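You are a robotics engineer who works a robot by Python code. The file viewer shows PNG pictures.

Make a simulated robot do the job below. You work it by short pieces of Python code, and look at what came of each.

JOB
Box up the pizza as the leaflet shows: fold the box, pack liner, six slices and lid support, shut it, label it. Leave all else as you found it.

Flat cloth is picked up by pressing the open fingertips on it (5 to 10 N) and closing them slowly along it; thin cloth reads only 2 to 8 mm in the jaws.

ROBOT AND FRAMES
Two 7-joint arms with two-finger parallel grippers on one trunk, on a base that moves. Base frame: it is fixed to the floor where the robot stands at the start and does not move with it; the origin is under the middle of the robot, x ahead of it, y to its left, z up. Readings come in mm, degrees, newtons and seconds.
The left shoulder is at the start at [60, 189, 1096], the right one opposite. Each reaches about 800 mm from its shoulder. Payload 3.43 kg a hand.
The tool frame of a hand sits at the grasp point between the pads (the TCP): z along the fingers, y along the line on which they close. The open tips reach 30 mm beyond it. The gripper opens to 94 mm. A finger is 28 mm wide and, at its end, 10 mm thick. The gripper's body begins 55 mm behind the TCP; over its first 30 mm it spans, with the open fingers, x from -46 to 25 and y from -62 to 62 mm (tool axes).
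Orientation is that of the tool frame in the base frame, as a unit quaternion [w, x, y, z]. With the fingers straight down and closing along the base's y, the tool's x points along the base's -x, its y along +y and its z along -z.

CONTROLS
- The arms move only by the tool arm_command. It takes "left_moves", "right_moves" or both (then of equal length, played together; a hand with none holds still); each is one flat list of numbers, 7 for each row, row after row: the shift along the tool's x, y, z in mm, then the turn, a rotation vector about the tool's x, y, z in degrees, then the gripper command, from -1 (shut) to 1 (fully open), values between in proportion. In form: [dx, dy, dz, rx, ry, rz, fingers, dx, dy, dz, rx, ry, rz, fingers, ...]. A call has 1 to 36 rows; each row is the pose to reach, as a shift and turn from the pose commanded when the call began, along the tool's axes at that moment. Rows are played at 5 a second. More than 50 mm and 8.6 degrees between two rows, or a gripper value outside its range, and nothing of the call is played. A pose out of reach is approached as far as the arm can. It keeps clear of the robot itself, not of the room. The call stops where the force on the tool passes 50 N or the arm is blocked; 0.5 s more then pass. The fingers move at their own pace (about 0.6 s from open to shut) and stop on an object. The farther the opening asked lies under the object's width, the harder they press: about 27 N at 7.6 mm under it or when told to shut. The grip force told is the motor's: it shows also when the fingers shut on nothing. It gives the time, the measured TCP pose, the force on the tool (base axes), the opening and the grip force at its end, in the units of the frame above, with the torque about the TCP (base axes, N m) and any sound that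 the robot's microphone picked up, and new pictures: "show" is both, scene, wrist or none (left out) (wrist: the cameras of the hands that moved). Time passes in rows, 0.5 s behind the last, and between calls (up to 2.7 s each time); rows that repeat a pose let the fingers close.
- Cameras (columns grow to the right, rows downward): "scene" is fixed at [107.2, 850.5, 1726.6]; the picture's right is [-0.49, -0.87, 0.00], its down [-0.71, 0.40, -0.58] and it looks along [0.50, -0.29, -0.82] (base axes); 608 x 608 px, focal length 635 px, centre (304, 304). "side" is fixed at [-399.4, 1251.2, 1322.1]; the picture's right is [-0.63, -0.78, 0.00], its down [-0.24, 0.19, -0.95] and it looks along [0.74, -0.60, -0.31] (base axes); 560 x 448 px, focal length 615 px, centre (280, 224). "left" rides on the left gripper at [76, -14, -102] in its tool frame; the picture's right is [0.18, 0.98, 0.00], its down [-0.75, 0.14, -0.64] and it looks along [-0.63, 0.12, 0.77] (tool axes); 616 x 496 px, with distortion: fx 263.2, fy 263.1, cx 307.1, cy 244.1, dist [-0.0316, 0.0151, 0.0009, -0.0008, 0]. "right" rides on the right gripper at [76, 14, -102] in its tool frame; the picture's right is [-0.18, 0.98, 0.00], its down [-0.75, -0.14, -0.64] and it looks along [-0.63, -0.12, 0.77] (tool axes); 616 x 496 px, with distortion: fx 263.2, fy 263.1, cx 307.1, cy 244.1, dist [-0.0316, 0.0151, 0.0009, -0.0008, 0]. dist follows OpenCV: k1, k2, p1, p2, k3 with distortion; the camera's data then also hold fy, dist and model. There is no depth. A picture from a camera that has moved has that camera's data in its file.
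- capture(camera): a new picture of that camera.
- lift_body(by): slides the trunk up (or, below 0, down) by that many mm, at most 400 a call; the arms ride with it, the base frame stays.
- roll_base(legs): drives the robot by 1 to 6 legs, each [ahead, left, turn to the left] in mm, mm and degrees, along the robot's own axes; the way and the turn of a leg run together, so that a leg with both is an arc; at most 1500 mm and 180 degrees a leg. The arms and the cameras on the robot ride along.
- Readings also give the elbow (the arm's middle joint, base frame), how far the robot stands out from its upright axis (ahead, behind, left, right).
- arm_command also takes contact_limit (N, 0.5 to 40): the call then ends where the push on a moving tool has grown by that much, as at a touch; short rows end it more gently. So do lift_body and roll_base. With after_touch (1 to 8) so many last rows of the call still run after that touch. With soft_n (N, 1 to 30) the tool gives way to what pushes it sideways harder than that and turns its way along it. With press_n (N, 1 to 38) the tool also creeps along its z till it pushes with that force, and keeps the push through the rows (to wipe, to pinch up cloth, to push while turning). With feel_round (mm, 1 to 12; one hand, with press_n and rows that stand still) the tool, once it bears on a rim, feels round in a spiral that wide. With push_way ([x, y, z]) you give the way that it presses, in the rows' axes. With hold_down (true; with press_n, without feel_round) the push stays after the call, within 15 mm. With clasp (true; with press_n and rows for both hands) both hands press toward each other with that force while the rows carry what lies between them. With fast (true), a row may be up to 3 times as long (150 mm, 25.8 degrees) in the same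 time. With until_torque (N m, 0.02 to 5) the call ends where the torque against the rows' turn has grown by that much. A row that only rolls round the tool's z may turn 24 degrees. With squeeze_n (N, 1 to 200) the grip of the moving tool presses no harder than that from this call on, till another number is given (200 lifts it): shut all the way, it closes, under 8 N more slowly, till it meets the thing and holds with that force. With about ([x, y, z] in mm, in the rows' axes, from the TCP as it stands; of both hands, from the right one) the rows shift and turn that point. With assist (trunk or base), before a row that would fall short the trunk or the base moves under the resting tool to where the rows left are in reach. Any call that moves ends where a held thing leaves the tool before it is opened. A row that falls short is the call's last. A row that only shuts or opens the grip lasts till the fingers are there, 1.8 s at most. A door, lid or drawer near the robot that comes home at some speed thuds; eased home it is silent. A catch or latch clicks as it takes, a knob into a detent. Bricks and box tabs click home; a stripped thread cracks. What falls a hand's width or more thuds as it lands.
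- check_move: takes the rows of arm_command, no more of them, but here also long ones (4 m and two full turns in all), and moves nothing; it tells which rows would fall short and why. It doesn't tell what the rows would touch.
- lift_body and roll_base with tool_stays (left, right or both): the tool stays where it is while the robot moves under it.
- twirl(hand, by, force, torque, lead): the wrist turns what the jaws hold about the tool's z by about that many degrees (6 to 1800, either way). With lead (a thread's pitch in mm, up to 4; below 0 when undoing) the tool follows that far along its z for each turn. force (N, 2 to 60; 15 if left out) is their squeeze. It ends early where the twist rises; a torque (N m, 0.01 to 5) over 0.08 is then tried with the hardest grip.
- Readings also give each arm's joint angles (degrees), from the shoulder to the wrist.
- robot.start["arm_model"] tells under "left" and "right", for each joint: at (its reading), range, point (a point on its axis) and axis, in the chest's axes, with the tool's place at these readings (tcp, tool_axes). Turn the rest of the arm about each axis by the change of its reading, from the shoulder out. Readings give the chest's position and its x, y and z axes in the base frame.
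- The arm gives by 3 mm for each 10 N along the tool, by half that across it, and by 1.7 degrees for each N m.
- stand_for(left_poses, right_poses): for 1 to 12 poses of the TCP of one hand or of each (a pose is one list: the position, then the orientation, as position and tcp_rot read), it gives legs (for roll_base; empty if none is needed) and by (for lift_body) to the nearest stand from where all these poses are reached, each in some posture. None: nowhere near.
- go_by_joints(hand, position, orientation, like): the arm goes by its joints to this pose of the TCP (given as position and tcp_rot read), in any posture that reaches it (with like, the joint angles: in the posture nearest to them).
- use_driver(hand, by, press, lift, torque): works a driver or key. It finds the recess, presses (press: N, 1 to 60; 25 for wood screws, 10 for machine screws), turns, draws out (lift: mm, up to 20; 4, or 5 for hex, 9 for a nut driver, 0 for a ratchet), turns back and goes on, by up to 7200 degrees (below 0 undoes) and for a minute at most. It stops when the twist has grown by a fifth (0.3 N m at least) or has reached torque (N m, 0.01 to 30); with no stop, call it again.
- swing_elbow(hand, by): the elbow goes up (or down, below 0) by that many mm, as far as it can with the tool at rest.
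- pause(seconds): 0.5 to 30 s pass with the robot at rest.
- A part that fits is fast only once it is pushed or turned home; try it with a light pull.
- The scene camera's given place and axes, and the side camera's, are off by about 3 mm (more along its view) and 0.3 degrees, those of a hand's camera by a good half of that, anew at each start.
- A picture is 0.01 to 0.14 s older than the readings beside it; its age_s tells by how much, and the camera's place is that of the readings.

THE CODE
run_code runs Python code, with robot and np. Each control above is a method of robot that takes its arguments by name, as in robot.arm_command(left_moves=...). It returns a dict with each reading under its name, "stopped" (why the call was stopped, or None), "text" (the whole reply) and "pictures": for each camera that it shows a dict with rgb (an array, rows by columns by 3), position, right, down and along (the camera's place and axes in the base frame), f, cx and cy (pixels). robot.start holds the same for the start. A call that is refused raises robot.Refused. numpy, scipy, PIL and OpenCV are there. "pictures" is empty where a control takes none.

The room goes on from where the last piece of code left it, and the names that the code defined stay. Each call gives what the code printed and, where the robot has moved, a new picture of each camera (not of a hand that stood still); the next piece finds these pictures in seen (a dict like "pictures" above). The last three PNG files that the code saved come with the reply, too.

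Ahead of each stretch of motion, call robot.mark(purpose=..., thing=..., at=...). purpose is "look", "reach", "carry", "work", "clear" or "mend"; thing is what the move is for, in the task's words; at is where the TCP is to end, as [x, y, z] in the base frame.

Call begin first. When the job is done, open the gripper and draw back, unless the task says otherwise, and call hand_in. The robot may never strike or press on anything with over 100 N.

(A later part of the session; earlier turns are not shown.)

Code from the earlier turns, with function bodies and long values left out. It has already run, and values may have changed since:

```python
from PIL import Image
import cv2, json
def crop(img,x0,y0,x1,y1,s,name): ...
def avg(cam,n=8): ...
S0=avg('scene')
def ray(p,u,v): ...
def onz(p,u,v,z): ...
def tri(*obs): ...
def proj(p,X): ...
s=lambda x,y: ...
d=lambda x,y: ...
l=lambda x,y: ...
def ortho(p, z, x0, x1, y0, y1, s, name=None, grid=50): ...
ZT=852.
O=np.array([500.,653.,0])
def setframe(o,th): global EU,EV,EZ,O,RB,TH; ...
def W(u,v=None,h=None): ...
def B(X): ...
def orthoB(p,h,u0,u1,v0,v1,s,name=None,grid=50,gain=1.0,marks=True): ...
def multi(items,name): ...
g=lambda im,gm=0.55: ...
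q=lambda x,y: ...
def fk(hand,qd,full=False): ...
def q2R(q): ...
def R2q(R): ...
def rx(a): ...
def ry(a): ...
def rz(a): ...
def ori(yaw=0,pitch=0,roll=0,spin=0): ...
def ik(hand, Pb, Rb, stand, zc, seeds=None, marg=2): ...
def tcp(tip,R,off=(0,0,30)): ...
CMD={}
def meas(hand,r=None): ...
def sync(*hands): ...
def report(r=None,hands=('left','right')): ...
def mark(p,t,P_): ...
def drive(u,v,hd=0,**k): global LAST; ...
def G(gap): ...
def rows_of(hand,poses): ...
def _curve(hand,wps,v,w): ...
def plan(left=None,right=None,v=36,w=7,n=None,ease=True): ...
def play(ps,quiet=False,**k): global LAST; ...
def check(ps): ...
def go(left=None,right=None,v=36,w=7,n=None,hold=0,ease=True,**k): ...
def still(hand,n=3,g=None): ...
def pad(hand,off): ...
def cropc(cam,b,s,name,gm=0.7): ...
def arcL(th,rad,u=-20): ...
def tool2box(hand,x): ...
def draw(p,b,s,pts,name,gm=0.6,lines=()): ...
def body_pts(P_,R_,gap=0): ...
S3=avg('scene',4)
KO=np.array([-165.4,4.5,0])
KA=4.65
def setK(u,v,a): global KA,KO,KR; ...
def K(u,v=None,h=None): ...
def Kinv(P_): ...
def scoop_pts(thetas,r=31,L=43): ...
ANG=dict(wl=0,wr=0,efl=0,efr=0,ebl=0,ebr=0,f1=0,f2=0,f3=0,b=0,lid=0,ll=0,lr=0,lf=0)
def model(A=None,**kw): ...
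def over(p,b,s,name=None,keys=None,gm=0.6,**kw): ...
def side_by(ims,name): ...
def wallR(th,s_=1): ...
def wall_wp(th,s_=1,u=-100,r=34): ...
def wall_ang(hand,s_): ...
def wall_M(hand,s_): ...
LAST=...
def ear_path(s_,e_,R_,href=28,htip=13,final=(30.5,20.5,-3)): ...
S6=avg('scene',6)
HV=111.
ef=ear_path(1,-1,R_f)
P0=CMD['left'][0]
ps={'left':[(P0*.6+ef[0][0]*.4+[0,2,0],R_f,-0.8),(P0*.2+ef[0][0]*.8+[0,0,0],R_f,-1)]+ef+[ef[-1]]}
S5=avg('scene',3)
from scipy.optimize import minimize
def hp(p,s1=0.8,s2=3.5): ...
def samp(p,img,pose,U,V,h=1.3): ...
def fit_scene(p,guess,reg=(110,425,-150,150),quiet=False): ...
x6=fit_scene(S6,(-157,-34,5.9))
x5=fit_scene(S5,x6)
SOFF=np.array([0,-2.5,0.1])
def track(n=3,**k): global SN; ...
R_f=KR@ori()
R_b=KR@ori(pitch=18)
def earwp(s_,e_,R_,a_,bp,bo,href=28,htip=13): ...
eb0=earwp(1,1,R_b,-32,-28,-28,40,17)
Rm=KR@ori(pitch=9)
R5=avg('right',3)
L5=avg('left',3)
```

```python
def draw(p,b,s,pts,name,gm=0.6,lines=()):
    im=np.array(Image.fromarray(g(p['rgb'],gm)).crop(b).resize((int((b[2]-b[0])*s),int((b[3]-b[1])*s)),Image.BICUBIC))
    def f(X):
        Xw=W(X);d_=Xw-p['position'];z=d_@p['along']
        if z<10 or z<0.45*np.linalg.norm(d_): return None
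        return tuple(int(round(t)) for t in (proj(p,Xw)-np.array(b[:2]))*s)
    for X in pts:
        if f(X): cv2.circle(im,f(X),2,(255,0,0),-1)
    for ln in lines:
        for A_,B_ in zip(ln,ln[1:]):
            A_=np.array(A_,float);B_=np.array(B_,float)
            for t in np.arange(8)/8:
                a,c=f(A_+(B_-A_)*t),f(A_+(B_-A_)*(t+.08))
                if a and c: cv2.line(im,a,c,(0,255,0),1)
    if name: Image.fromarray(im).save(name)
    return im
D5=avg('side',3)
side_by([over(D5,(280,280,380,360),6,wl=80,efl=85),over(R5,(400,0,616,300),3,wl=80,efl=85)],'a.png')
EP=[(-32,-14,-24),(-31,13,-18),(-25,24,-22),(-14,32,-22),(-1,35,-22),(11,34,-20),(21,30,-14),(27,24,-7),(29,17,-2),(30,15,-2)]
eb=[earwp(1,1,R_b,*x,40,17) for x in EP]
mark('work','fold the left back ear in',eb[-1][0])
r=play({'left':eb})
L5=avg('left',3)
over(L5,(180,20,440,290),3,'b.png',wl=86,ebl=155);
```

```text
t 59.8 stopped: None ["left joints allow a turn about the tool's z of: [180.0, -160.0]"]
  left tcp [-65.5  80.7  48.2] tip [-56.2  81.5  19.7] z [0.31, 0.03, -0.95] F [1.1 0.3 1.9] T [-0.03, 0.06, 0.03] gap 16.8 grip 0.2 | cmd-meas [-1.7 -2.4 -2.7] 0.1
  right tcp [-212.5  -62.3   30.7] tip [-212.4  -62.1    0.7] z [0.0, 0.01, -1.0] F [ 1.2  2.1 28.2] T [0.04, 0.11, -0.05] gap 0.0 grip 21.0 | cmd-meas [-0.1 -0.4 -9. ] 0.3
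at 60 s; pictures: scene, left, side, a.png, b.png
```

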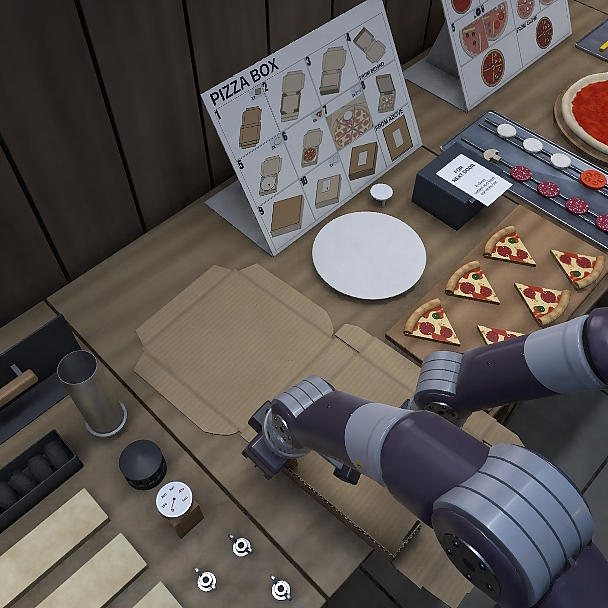

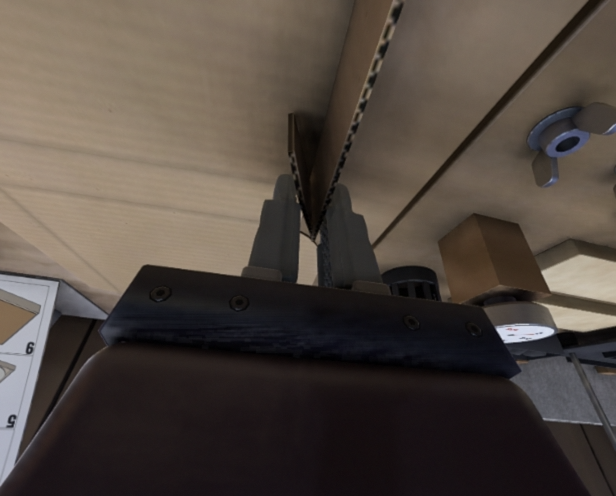

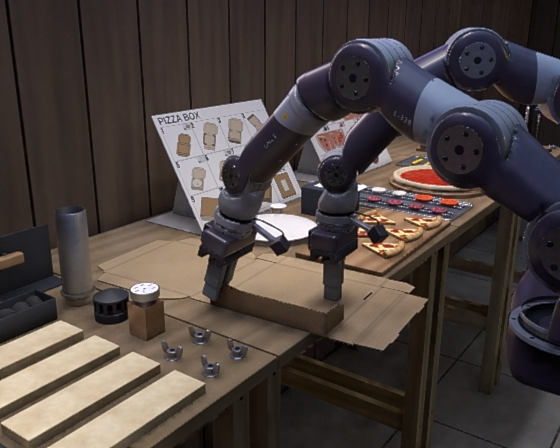

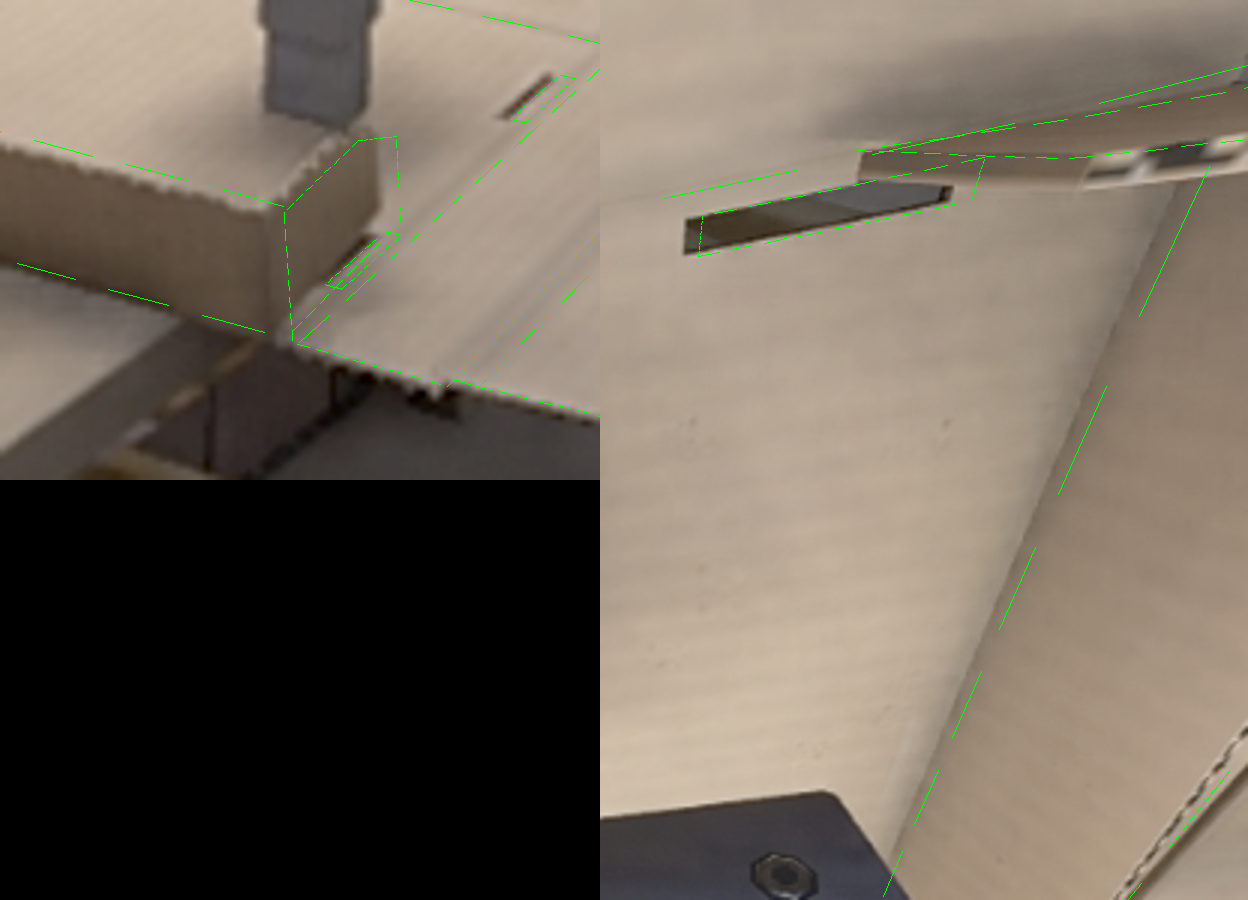

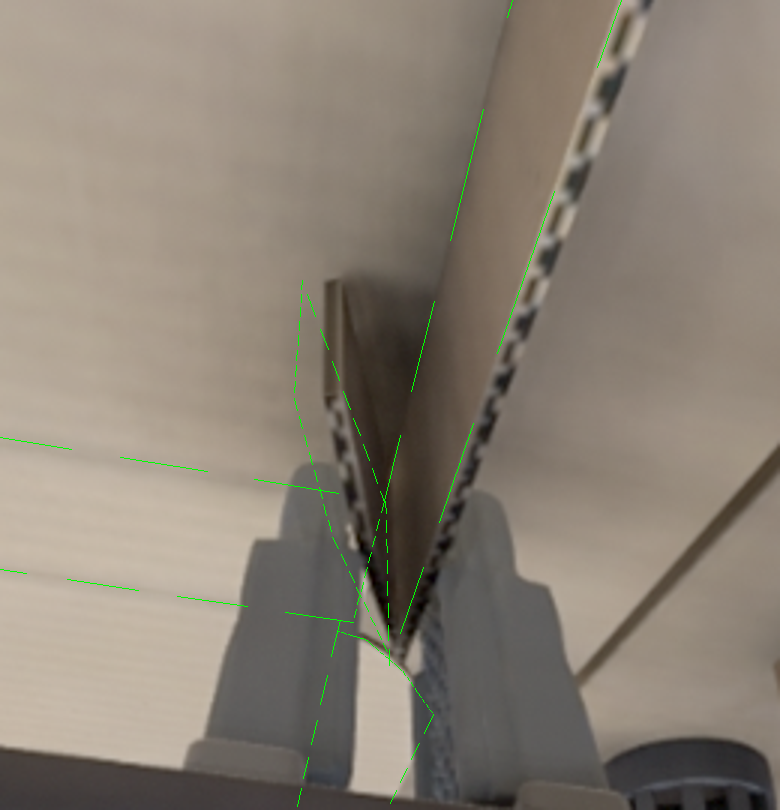

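```python
R_hk=KR@ori(); R_sr=wallR(0,-1); CRr=(14,10,30)
pre=K(-105,-HV-62,58)+[-32,27,0]
Rm=KR@ori(pitch=10,roll=20)
ps=plan(left=[earwp(1,1,R_b,22,32,-12,40,23)+(1.5,),earwp(1,1,R_b,6,36,-16,40,40)+(1.3,),earwp(1,1,R_b,2,34,-16,55,64)+(1.2,),
              (tcp(K(30,62,64),KR@ori(pitch=6)),KR@ori(pitch=6),-0.8,3),(tcp(K(-28,42,26),R_hk),R_hk,-1,2.5),(tcp(K(-30,40,9),R_hk),R_hk,-1,1.3),(tcp(K(-30,40,2),R_hk),R_hk,-1,1.2)],
        right=[(CMD['right'][0],CMD['right'][1],-1,2.5),(CMD['right'][0]+[0,0,32],CMD['right'][1],-1,1.5),(tcp(K(-95,-100,60),Rm),Rm,-1,3.5),(tcp(pre,R_sr,CRr),R_sr,-1,4.5)])
print(len(ps['left']),check(ps))
for a,b in zip(ps['left'],ps['right']): print(Kinv(a[0]+a[1]@[0,0,30]),Kinv(b[0]+b[1]@[0,0,30]))
```

```text
12 every row is in reach
[106.9 104.9  18.4] [-59.9 -22.4  -8.3]
[112.7 103.4  24.8] [-59.9 -22.4  -8.3]
[121.5 103.5  40.2] [-59.9 -22.4  -5.4]
[122.6 104.5  63.5] [-59.9 -22.4  22. ]
[104.5  96.2  64.2] [-64.4 -32.5  37.5]
[63.3 76.5 64.2] [-77.8 -62.4  50.9]
[26.4 60.6 63.8] [-91.7 -93.   59. ]
[-5.  49.9 50. ] [-100.4 -111.1   60.8]
[-26.6  42.6  29.1] [-107.8 -126.7   61.5]
[-29.7  40.3  13.5] [-114.3 -140.    60.8]
[-30.   40.    4.3] [-119.6 -150.4   57.6]
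[-30.  40.   2.] [-121.7 -154.3   54.9]
at 60 s; pictures: scene, side
```

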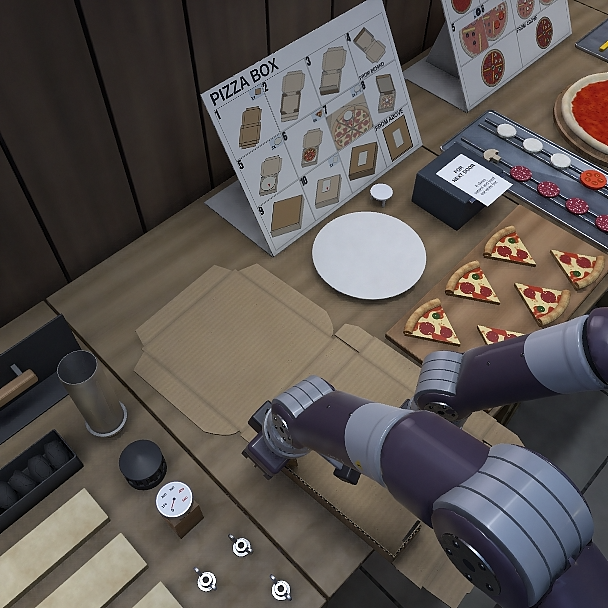

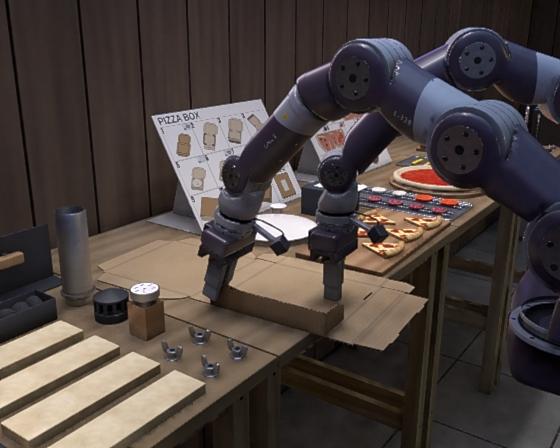

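```python
mark('reach','box floor and right side wall',ps['left'][-1][0])
r=play(ps)
r=play(still('left',3),press_n=10,quiet=True)
P0,R0=CMD['left']
mark('carry','pizza box blank',P0+[-33,27,0])
ps={'left':[(P0+np.array([-33,27,0])*s_,R0,-1) for s_ in (.06,.2,.4,.6,.8,.94,1)]}
r=play(ps,press_n=10)
KO_=KO+[-33,27,0]; setK(KO_[0],KO_[1],KA); track()
ANG.update(wl=80,efl=87,ebl=87)
L5=avg('left',3);R5=avg('right',3)
side_by([over(SN,(200,330,560,608),2.4),over(L5,(0,0,616,300),1.2)],'a.png')
```

```text
t 63.5 stopped: None ["left joints allow a turn about the tool's z of: [190.0, -150.0]", "right joints allow a turn about the tool's z of: [260.0, -110.0]"]
  left tcp [-187.5    4.9   34.5] tip [-187.4    4.9    4.5] z [0.0, 0.0, -1.0] F [ 0.9  0.8 -0.2] T [0.01, 0.02, -0.03] gap 0.0 grip 21.4 | cmd-meas [ 0.2 -3.  -2.5] 0.3
  right tcp [-273.1 -220.1   74.4] tip [-264.8 -200.6   53.1] z [0.28, 0.65, -0.71] F [-0.6  0.6 -0.5] T [0.0, 0.01, -0.01] gap 0.0 grip 20.6 | cmd-meas [0.5 1.6 1.4] 1.1
t 66.1 stopped: None ["left joints allow a turn about the tool's z of: [180.0, -150.0]"]
  left tcp [-217.7   29.7   31.2] tip [-217.4   29.7    1.2] z [0.01, -0.0, -1.0] F [ 3.3 -3.4 10.8] T [-0.11, 0.05, 0.03] gap 0.0 grip 21.3 | cmd-meas [-0.5  0.5 -3.2] 0.0
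  right tcp [-274.4 -219.2   73.8] tip [-265.9 -199.8   52.6] z [0.28, 0.65, -0.71] F [-0.1 -0.5 -0.1] T [0.01, 0.01, 0.0] gap 0.0 grip 21.1 | cmd-meas [1.9 0.8 2. ] 0.8
scene fit [-185.48, -8.74, 3.8] 0.66
at 66 s; pictures: scene, right, left, side, a.png
```

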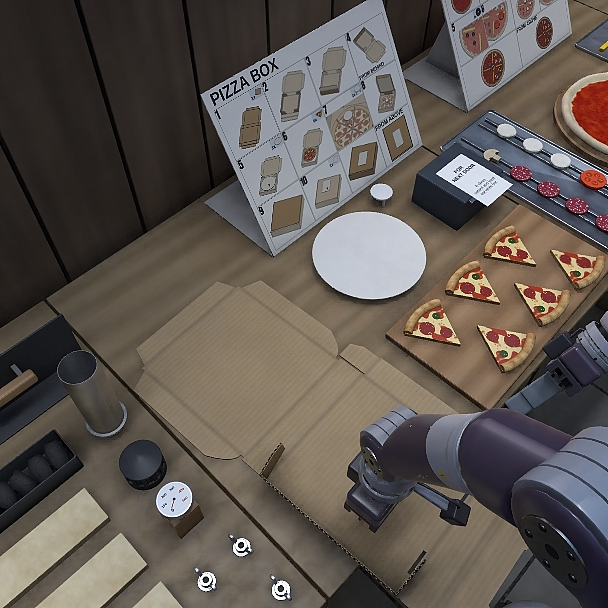

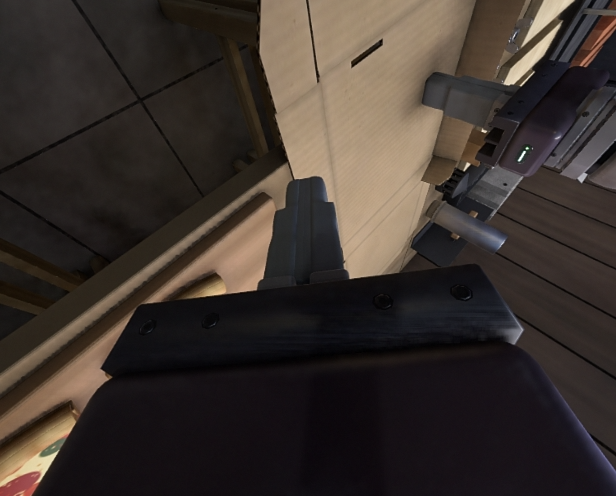

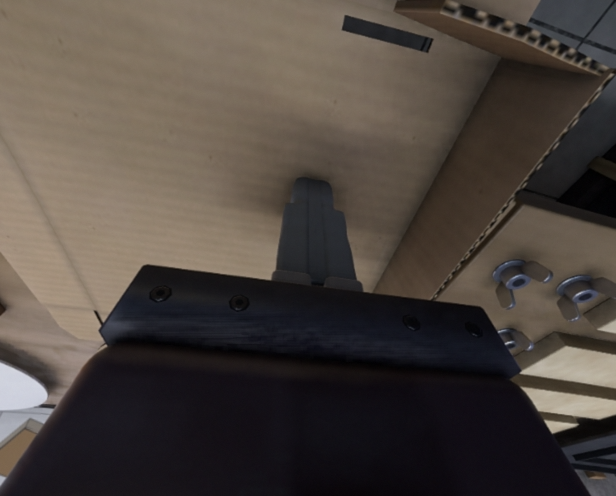

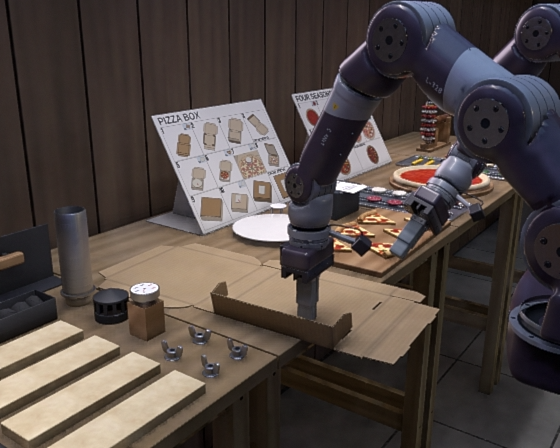

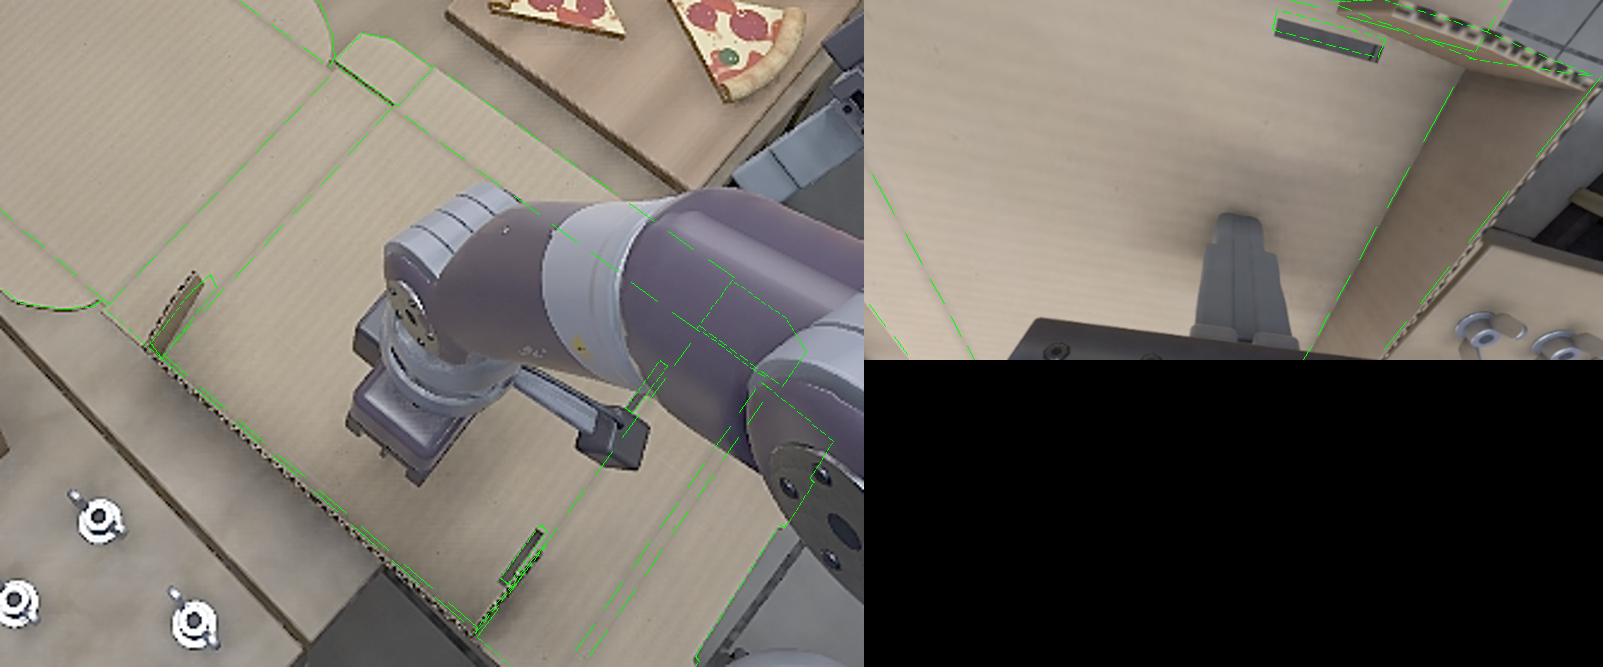

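```python
ANG.update(ebl=78)
mark('work','hold the box floor down',CMD['left'][0])
r=play(still('left',3),press_n=32,hold_down=True,quiet=True)
R_sr=wallR(0,-1)
dh=[(60,32),(57,14),(50,-6),(40,-15)]+scoop_pts([-3,8,20,33,47])
wp=[(tcp(K(-105,-HV-d_,h_),R_sr,CRr),R_sr,-1) for d_,h_ in dh]+[wall_wp(t,-1,u=-103,r=32) for t in (62,77,92,107,121,134,145,153,157)]
for P_,R_,_ in wp[1:5]: print(max((P_+R_@[x,y,30])[0] for x in(-14,14) for y in(-10,10)).round(0), body_pts(P_,R_)[0].round(0))
print(check({'right':wp}))
mark('work','fold the right side wall up and over',wp[-1][0])
r=play({'right':wp}); print(wall_ang('right',-1),wall_M('right',-1))
track();R5=avg('right',3);L5=avg('left',3)
side_by([over(SN,(300,330,560,608),2.4,wr=144),over(R5,(150,0,500,300),2.2,wr=144)],'a.png')
```

```text
-251.0 [-244. -299.   45.]
-252.0 [-244. -292.   25.]
-252.0 [-245. -282.   16.]
-253.0 [-245. -277.   19.]
every row is in reach
t 71.1 stopped: None ["right joints allow a turn about the tool's z of: [290.0, -120.0]"]
  left tcp [-217.6   31.9   30.6] tip [-217.1   32.1    0.6] z [0.02, 0.0, -1.0] F [ 4.7  5.8 32.3] T [0.18, 0.15, -0.05] gap 0.0 grip 20.9 | cmd-meas [-0.5 -1.9 -9.6] 0.5
  right tcp [-283.3 -127.3   41.9] tip [-274.1 -114.6   16.3] z [0.31, 0.42, -0.85] F [ -2.7 -19.7  20.5] T [-0.18, 0.16, 0.1] gap 0.0 grip 21.2 | cmd-meas [ 5.1  4.5 -3.8] 0.8
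(np.float64(147.24782461705243), np.float64(29.66825545897553)) 0.8237064842060946
scene fit [-185.43, -7.57, 3.81] 0.58
at 74 s; pictures: scene, right, side, a.png
```

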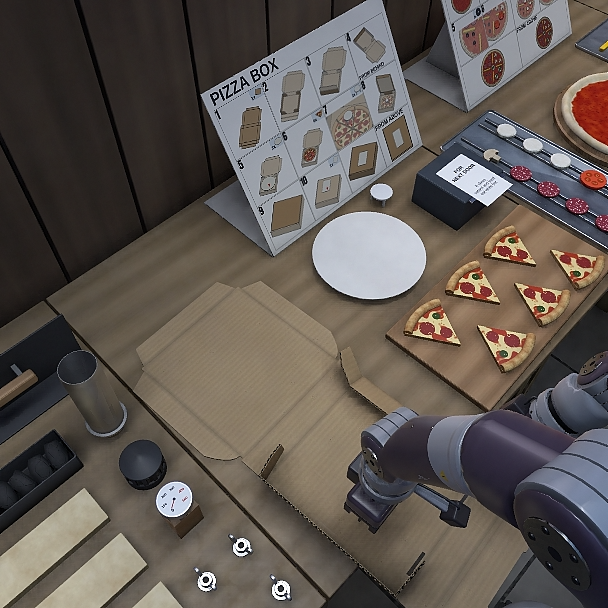

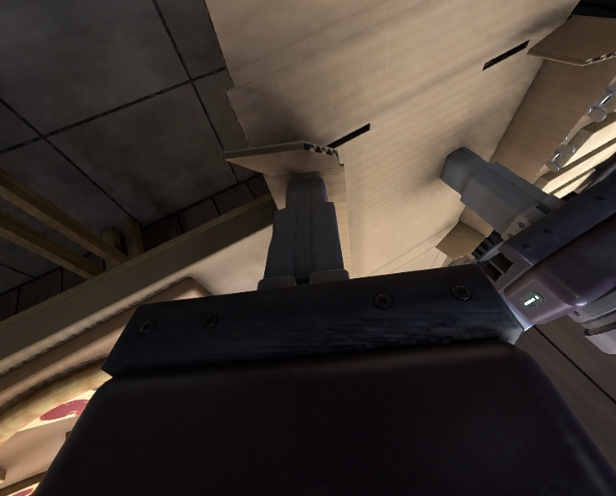

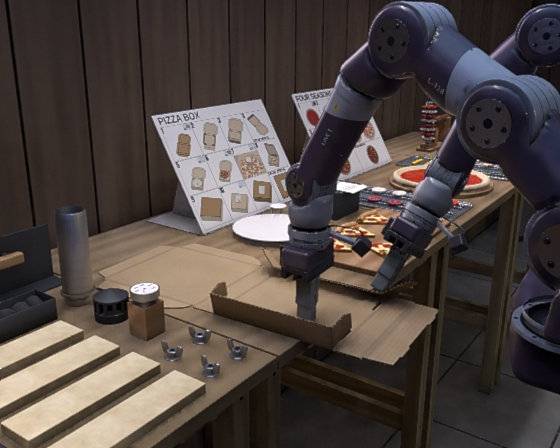

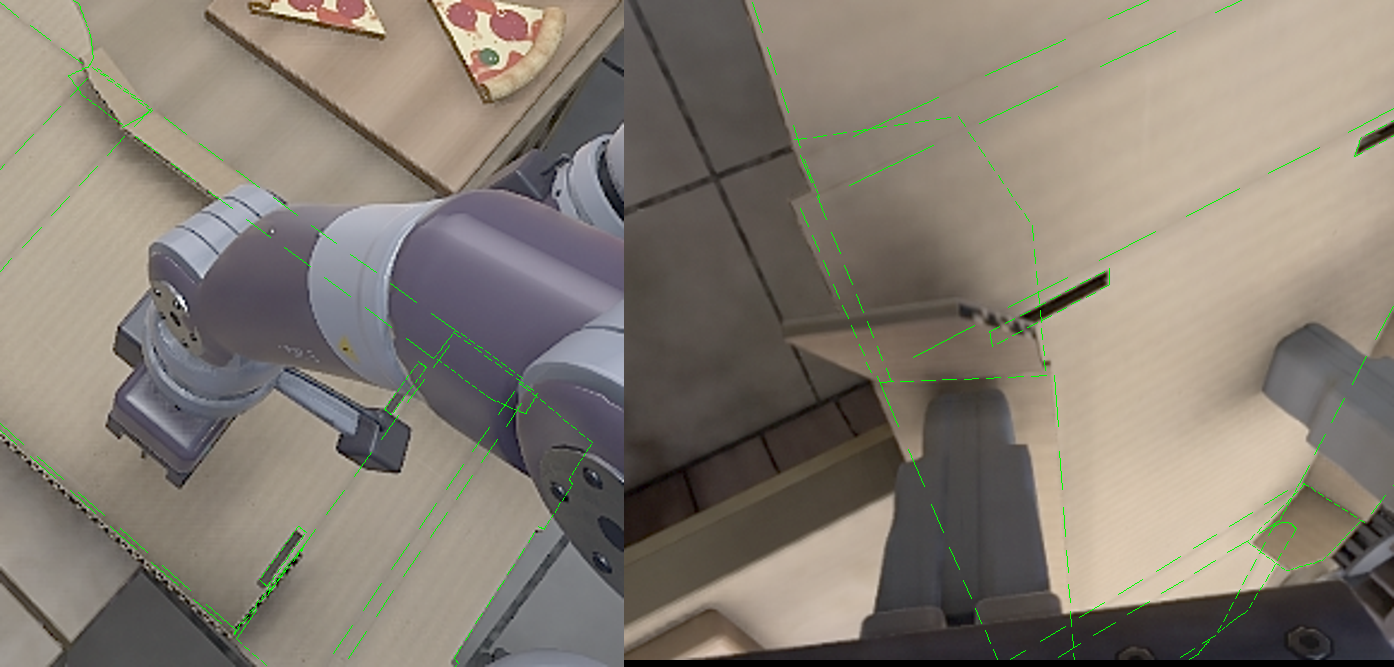

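```python
R_f=KR@ori(); Rm=KR@ori(pitch=12,roll=17)
mark('reach','right front ear',tcp(K(-135,-HV-58,20),R_f))
r=go(right=[wall_wp(t,-1,u=-100,r=35)+(1,) for t in (140,118,92)]+[(tcp(K(-100,-HV-40,30),Rm),Rm,-1,2.5),(tcp(K(-135,-HV-58,22),R_f),R_f,-1,3)])
track();R5=avg('right',3);L5=avg('left',3)
side_by([over(SN,(300,330,560,608),2.4,wr=78),over(R5,(200,0,550,300),2.2,wr=78)],'a.png')
```

```text
t 76.6 stopped: None ["right joints allow a turn about the tool's z of: [160.0, -180.0]"]
  left tcp [-217.2   31.7   30.1] tip [-217.    31.8    0.1] z [0.01, 0.0, -1.0] F [ 1.1  2.3 32.3] T [0.01, 0.13, -0.05] gap 0.0 grip 21.4 | cmd-meas [-0.9 -1.7 -9.1] 0.3
  right tcp [-314.  -188.1   51.4] tip [-314.2 -188.3   21.4] z [-0.01, -0.01, -1.0] F [ 0.4 -0.8  0.4] T [-0.02, 0.01, 0.01] gap 0.0 grip 21.7 | cmd-meas [5.4 0.3 0.6] 0.6
scene fit [-185.92, -6.77, 3.71] 0.57
at 77 s; pictures: scene, right, side, a.png
```

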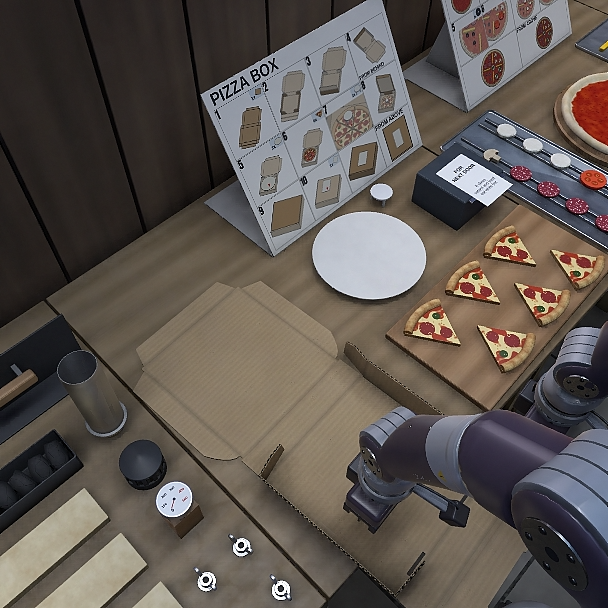

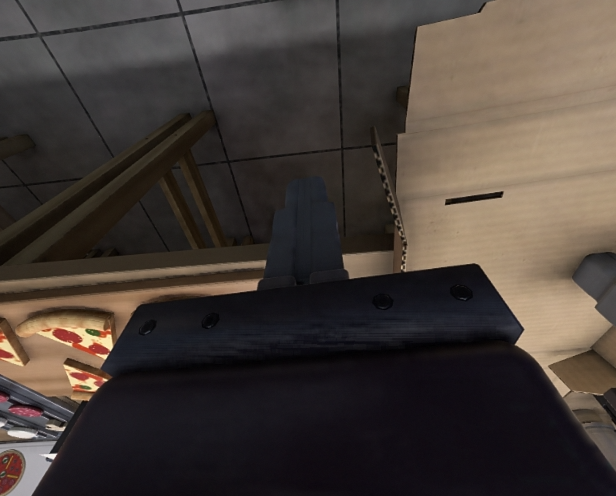

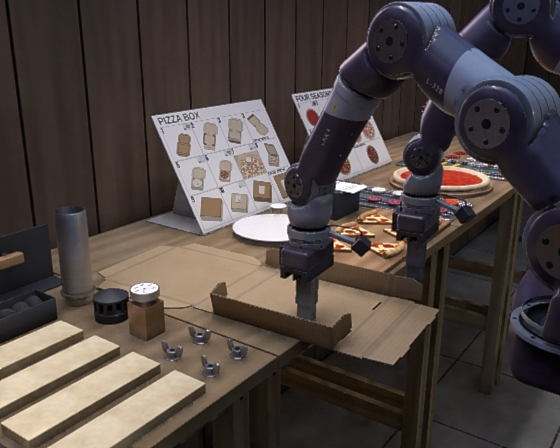

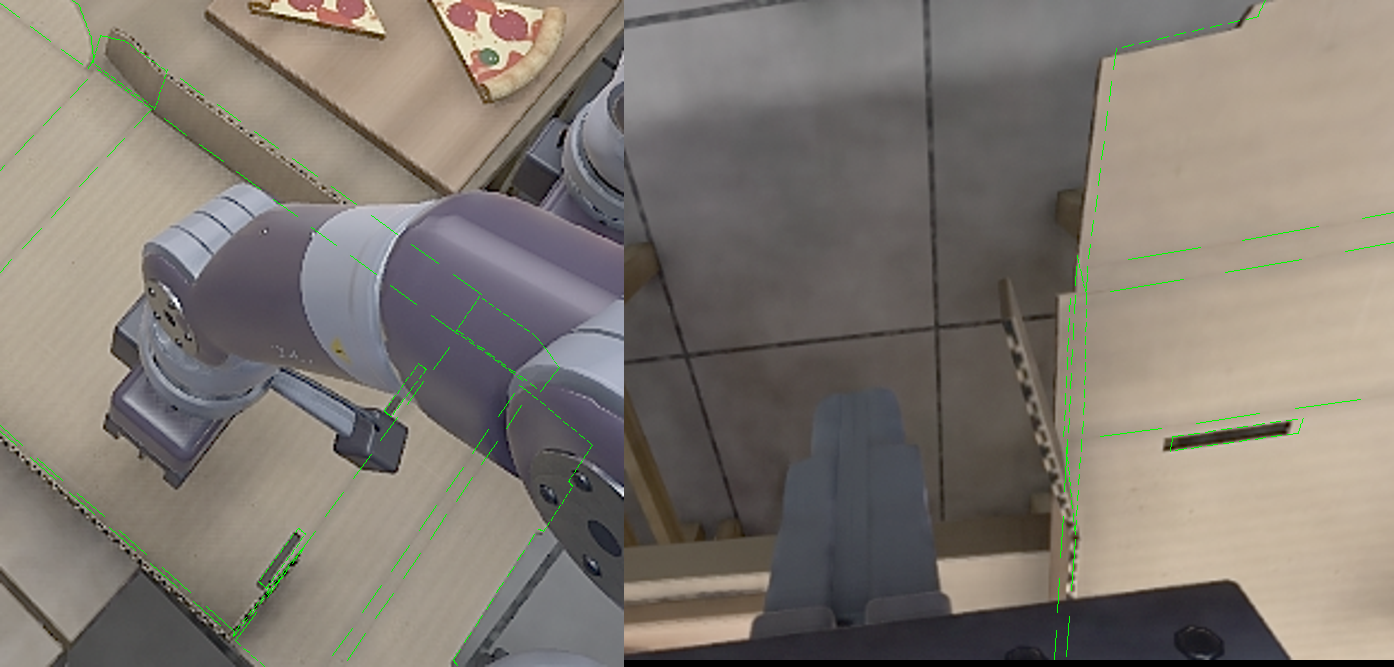

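```python
SOFF=np.array([0.5,-3.3,0.1]); setK(KO[0]+.5,KO[1]-.8,KA); ANG['wr']=81
sync('right'); R_f=KR@ori(); R_b=KR@ori(pitch=20)
EPf=[(-30,-44,-44),(-35,-30,-30),(-36,-14,-26),(-36,0,-18),(-34,13,-18),(-27,24,-22),(-15,33,-22),(-2,36,-22),(11,35,-20),(22,30,-14),(28,24,-7),(30,17,-2),(31,15,-2)]
ef=[earwp(-1,-1,R_f,*x,28,14) for x in EPf]
mark('work','fold the right front ear in',ef[-1][0])
r=play({'right':ef})
R5=avg('right',3);L5=avg('left',3)
side_by([over(R5,(170,60,450,300),3,wr=86,efr=155),over(L5,(0,0,250,250),3,wr=86,efr=155)],'a.png')
eb0=earwp(-1,1,R_b,-32,-34,-34,40,18); print(check({'right':[eb0]}),eb0[0])
```

```text
t 79.8 stopped: None ["right joints allow a turn about the tool's z of: [150.0, -190.0]"]
  left tcp [-218.4   31.8   30. ] tip [-218.1   31.9    0. ] z [0.01, 0.0, -1.0] F [ 2.4  1.3 32.5] T [0.05, 0.13, 0.11] gap 0.0 grip 21.1 | cmd-meas [ 0.3 -1.8 -9. ] 0.3
  right tcp [-271.  -123.1   43.9] tip [-271.  -123.3   13.9] z [-0.0, -0.0, -1.0] F [-1.2  0.1  1.3] T [0.03, -0.01, 0.03] gap 17.1 grip 0.8 | cmd-meas [-3.6 -0.1  0.1] 0.3
every row is in reach [ -18.7 -146.8   46.2]
at 80 s; pictures: scene, right, side, a.png
```

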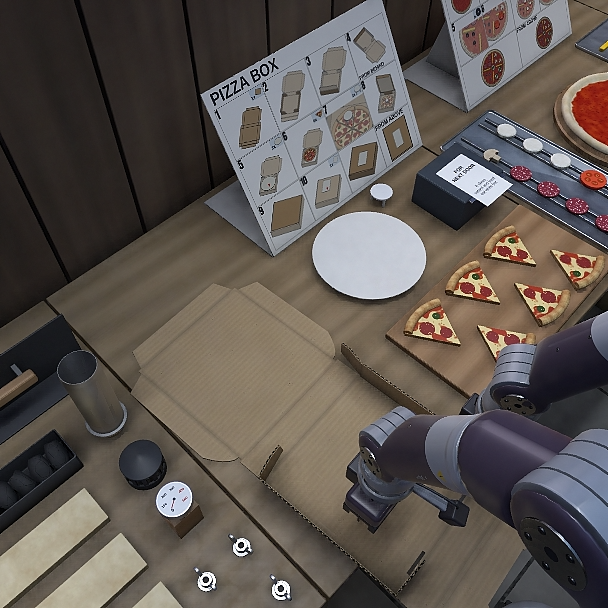

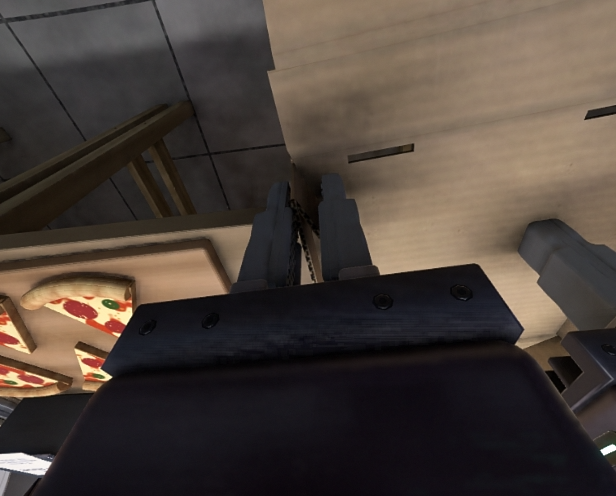

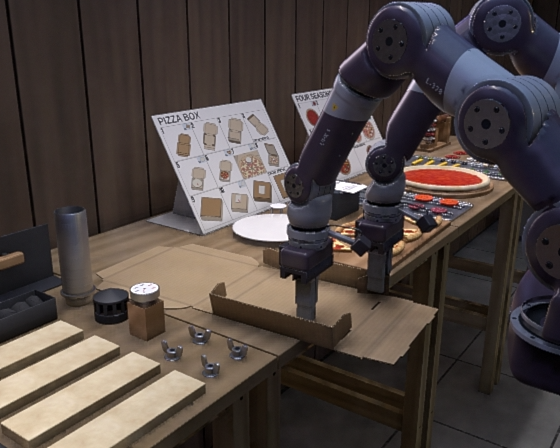

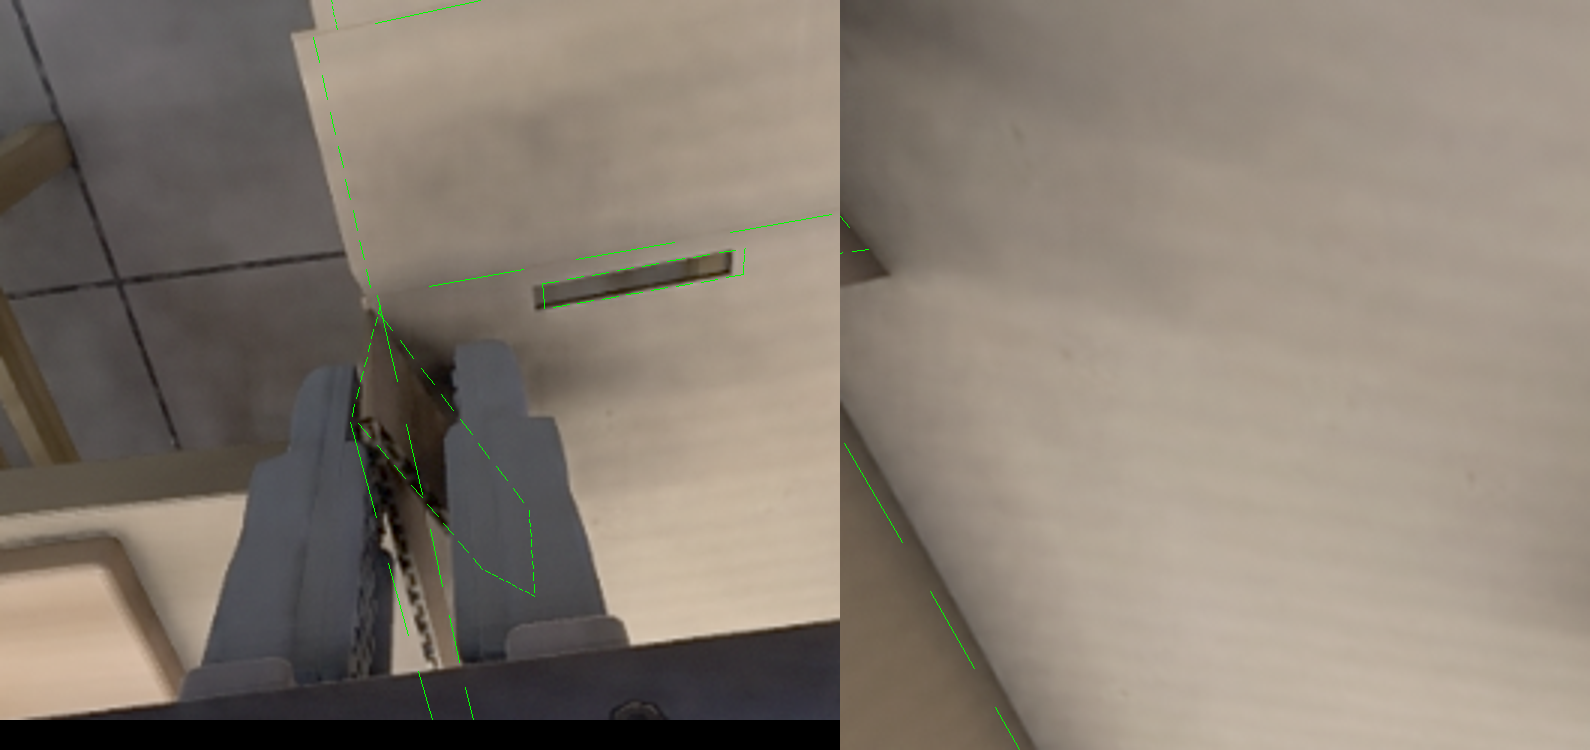

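```python
track(); sync('right'); R_f=KR@ori(); R_b=KR@ori(pitch=20); Rm=KR@ori(pitch=10)
eb0=earwp(-1,1,R_b,-32,-33,-33,40,18)
mark('reach','right back ear',eb0[0])
r=go(right=[earwp(-1,-1,R_f,22,32,-12,htip=20)+(1.5,),earwp(-1,-1,R_f,6,36,-16,htip=38)+(1.3,),earwp(-1,-1,R_f,2,34,-16,htip=62)+(1.2,),
   (tcp(K(10,-140,66),Rm),Rm,-0.8),(tcp(K(140,-148,50),R_b),R_b,-1),eb0+(1.5,)])
track();R5=avg('right',3);L5=avg('left',3)
side_by([over(SN,(300,330,560,608),2.4,efr=87),over(R5,(200,0,550,300),2.2,efr=87)],'a.png')
```

```text
scene fit [-184.54, -6.14, 4.43] 0.59
t 83.2 stopped: None ["right joints allow a turn about the tool's z of: [160.0, -180.0]"]
  left tcp [-218.5   31.8   30. ] tip [-218.2   31.8    0. ] z [0.01, 0.0, -1.0] F [ 0.9  1.5 32.2] T [0.06, 0.11, 0.07] gap 0.0 grip 21.2 | cmd-meas [ 0.4 -1.8 -9. ] 0.3
  right tcp [ -15.9 -145.1   44.8] tip [  -5.8 -144.3   16.6] z [0.34, 0.03, -0.94] F [-0.9  0.6  0.9] T [-0.0, 0.03, -0.01] gap 0.0 grip 21.2 | cmd-meas [0.2 2.1 1.4] 0.2
scene fit [-184.72, -6.41, 4.46] 0.6
at 83 s; pictures: scene, right, side, a.png
```

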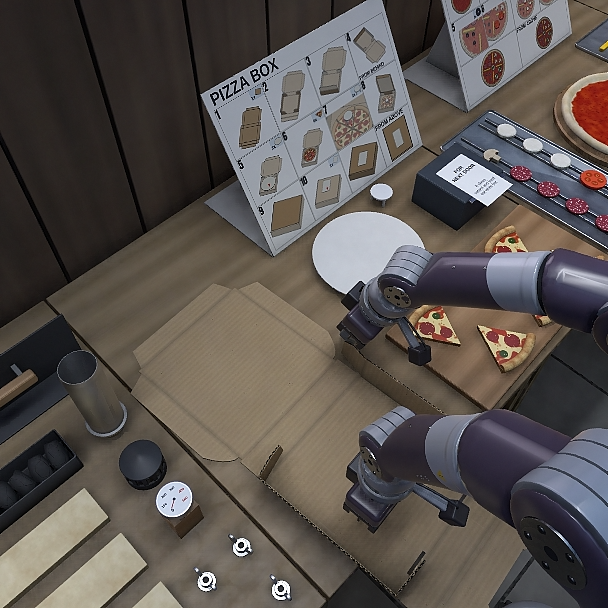

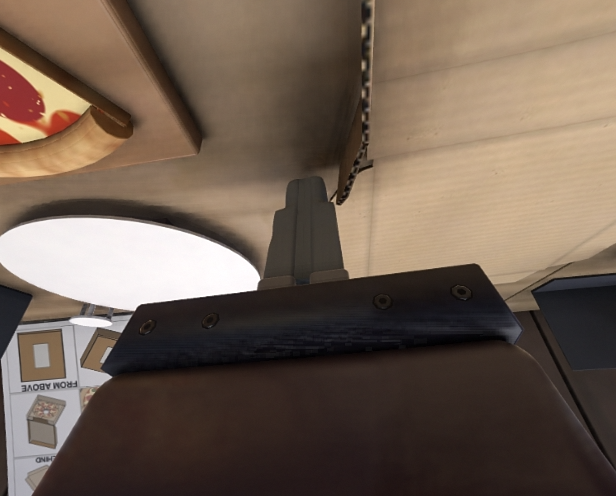

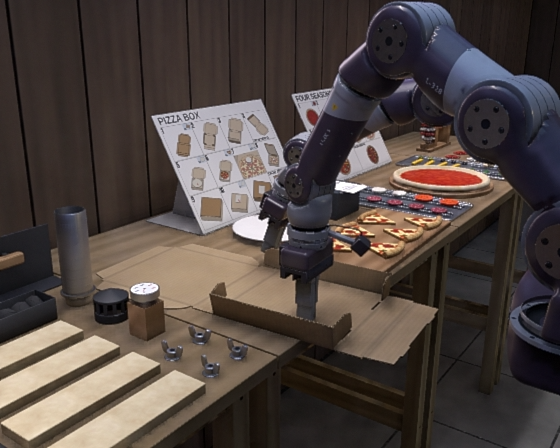

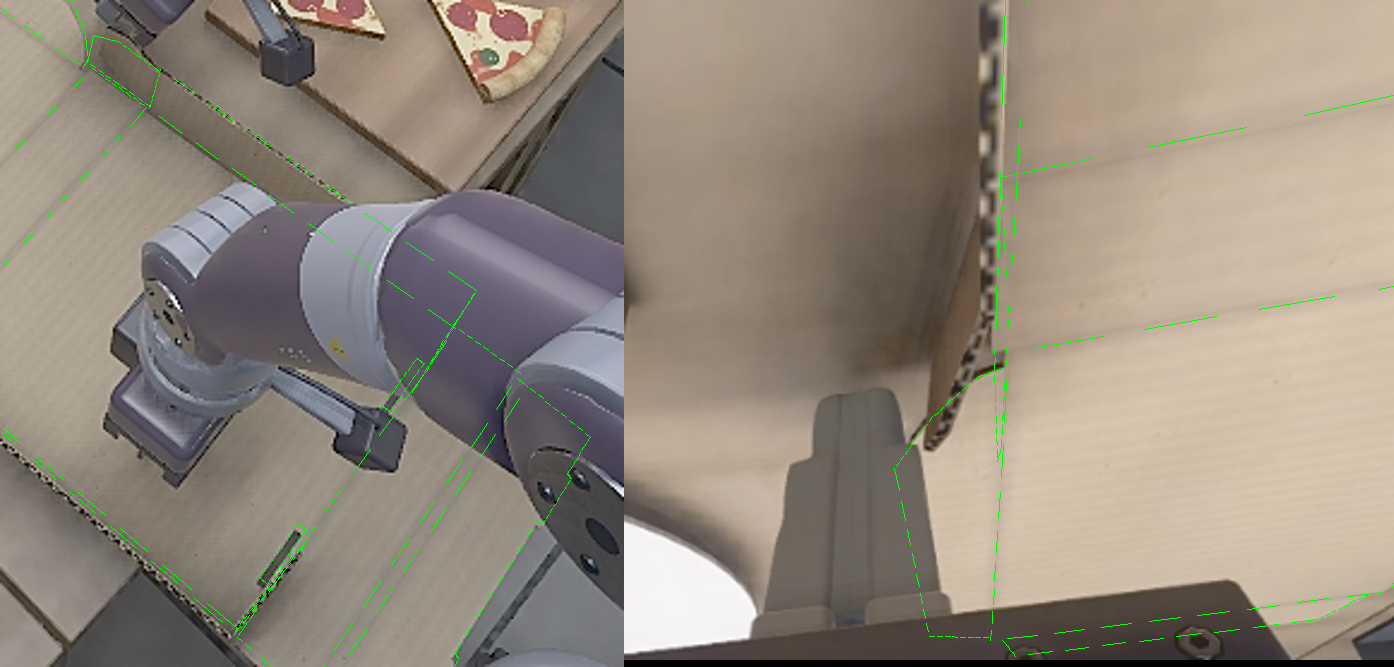

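```python
ANG['efr']=87; R_b=KR@ori(pitch=20)
EPb=[(-31,-22,-26)]+[(-31,-8,-22),(-30,13,-18),(-25,24,-22),(-14,32,-22),(-1,35,-22),(11,34,-20),(21,30,-14),(27,23,-8),(29,15,-3),(30,13,-3)]
eb=[earwp(-1,1,R_b,*x,40,18) for x in EPb]
mark('work','fold the right back ear in',eb[-1][0])
r=play({'right':eb})
R5=avg('right',3);track()
over(R5,(170,20,450,300),3,'b.png',wr=86,ebr=157);
print(LAST['robot x, y, heading'],LAST['chest position'],B(LAST['chest position']),Kinv(meas('left')[0]))
```

```text
t 85.7 stopped: None ["right joints allow a turn about the tool's z of: [150.0, -190.0]"]
  left tcp [-218.6   31.7   30. ] tip [-218.4   31.7    0. ] z [0.01, 0.0, -1.0] F [ 0.2  1.3 33. ] T [0.02, 0.15, 0.02] gap 0.0 grip 21.5 | cmd-meas [ 0.5 -1.7 -9. ] 0.3
  right tcp [ -80.6 -111.    43.9] tip [ -70.4 -110.2   15.7] z [0.34, 0.03, -0.94] F [ 1.  -1.1 -0.2] T [-0.01, -0.02, 0.02] gap 15.2 grip 1.3 | cmd-meas [-0.   0.7  2.3] 0.1
scene fit [-184.78, -6.34, 4.43] 0.61
[-122.6, 396.9, 15.5] [-124.2, 395.2, 1099.8] [-683.8  -82.3  247.8] [-31.   43.9  30. ]
at 86 s; pictures: scene, right, side, b.png
```

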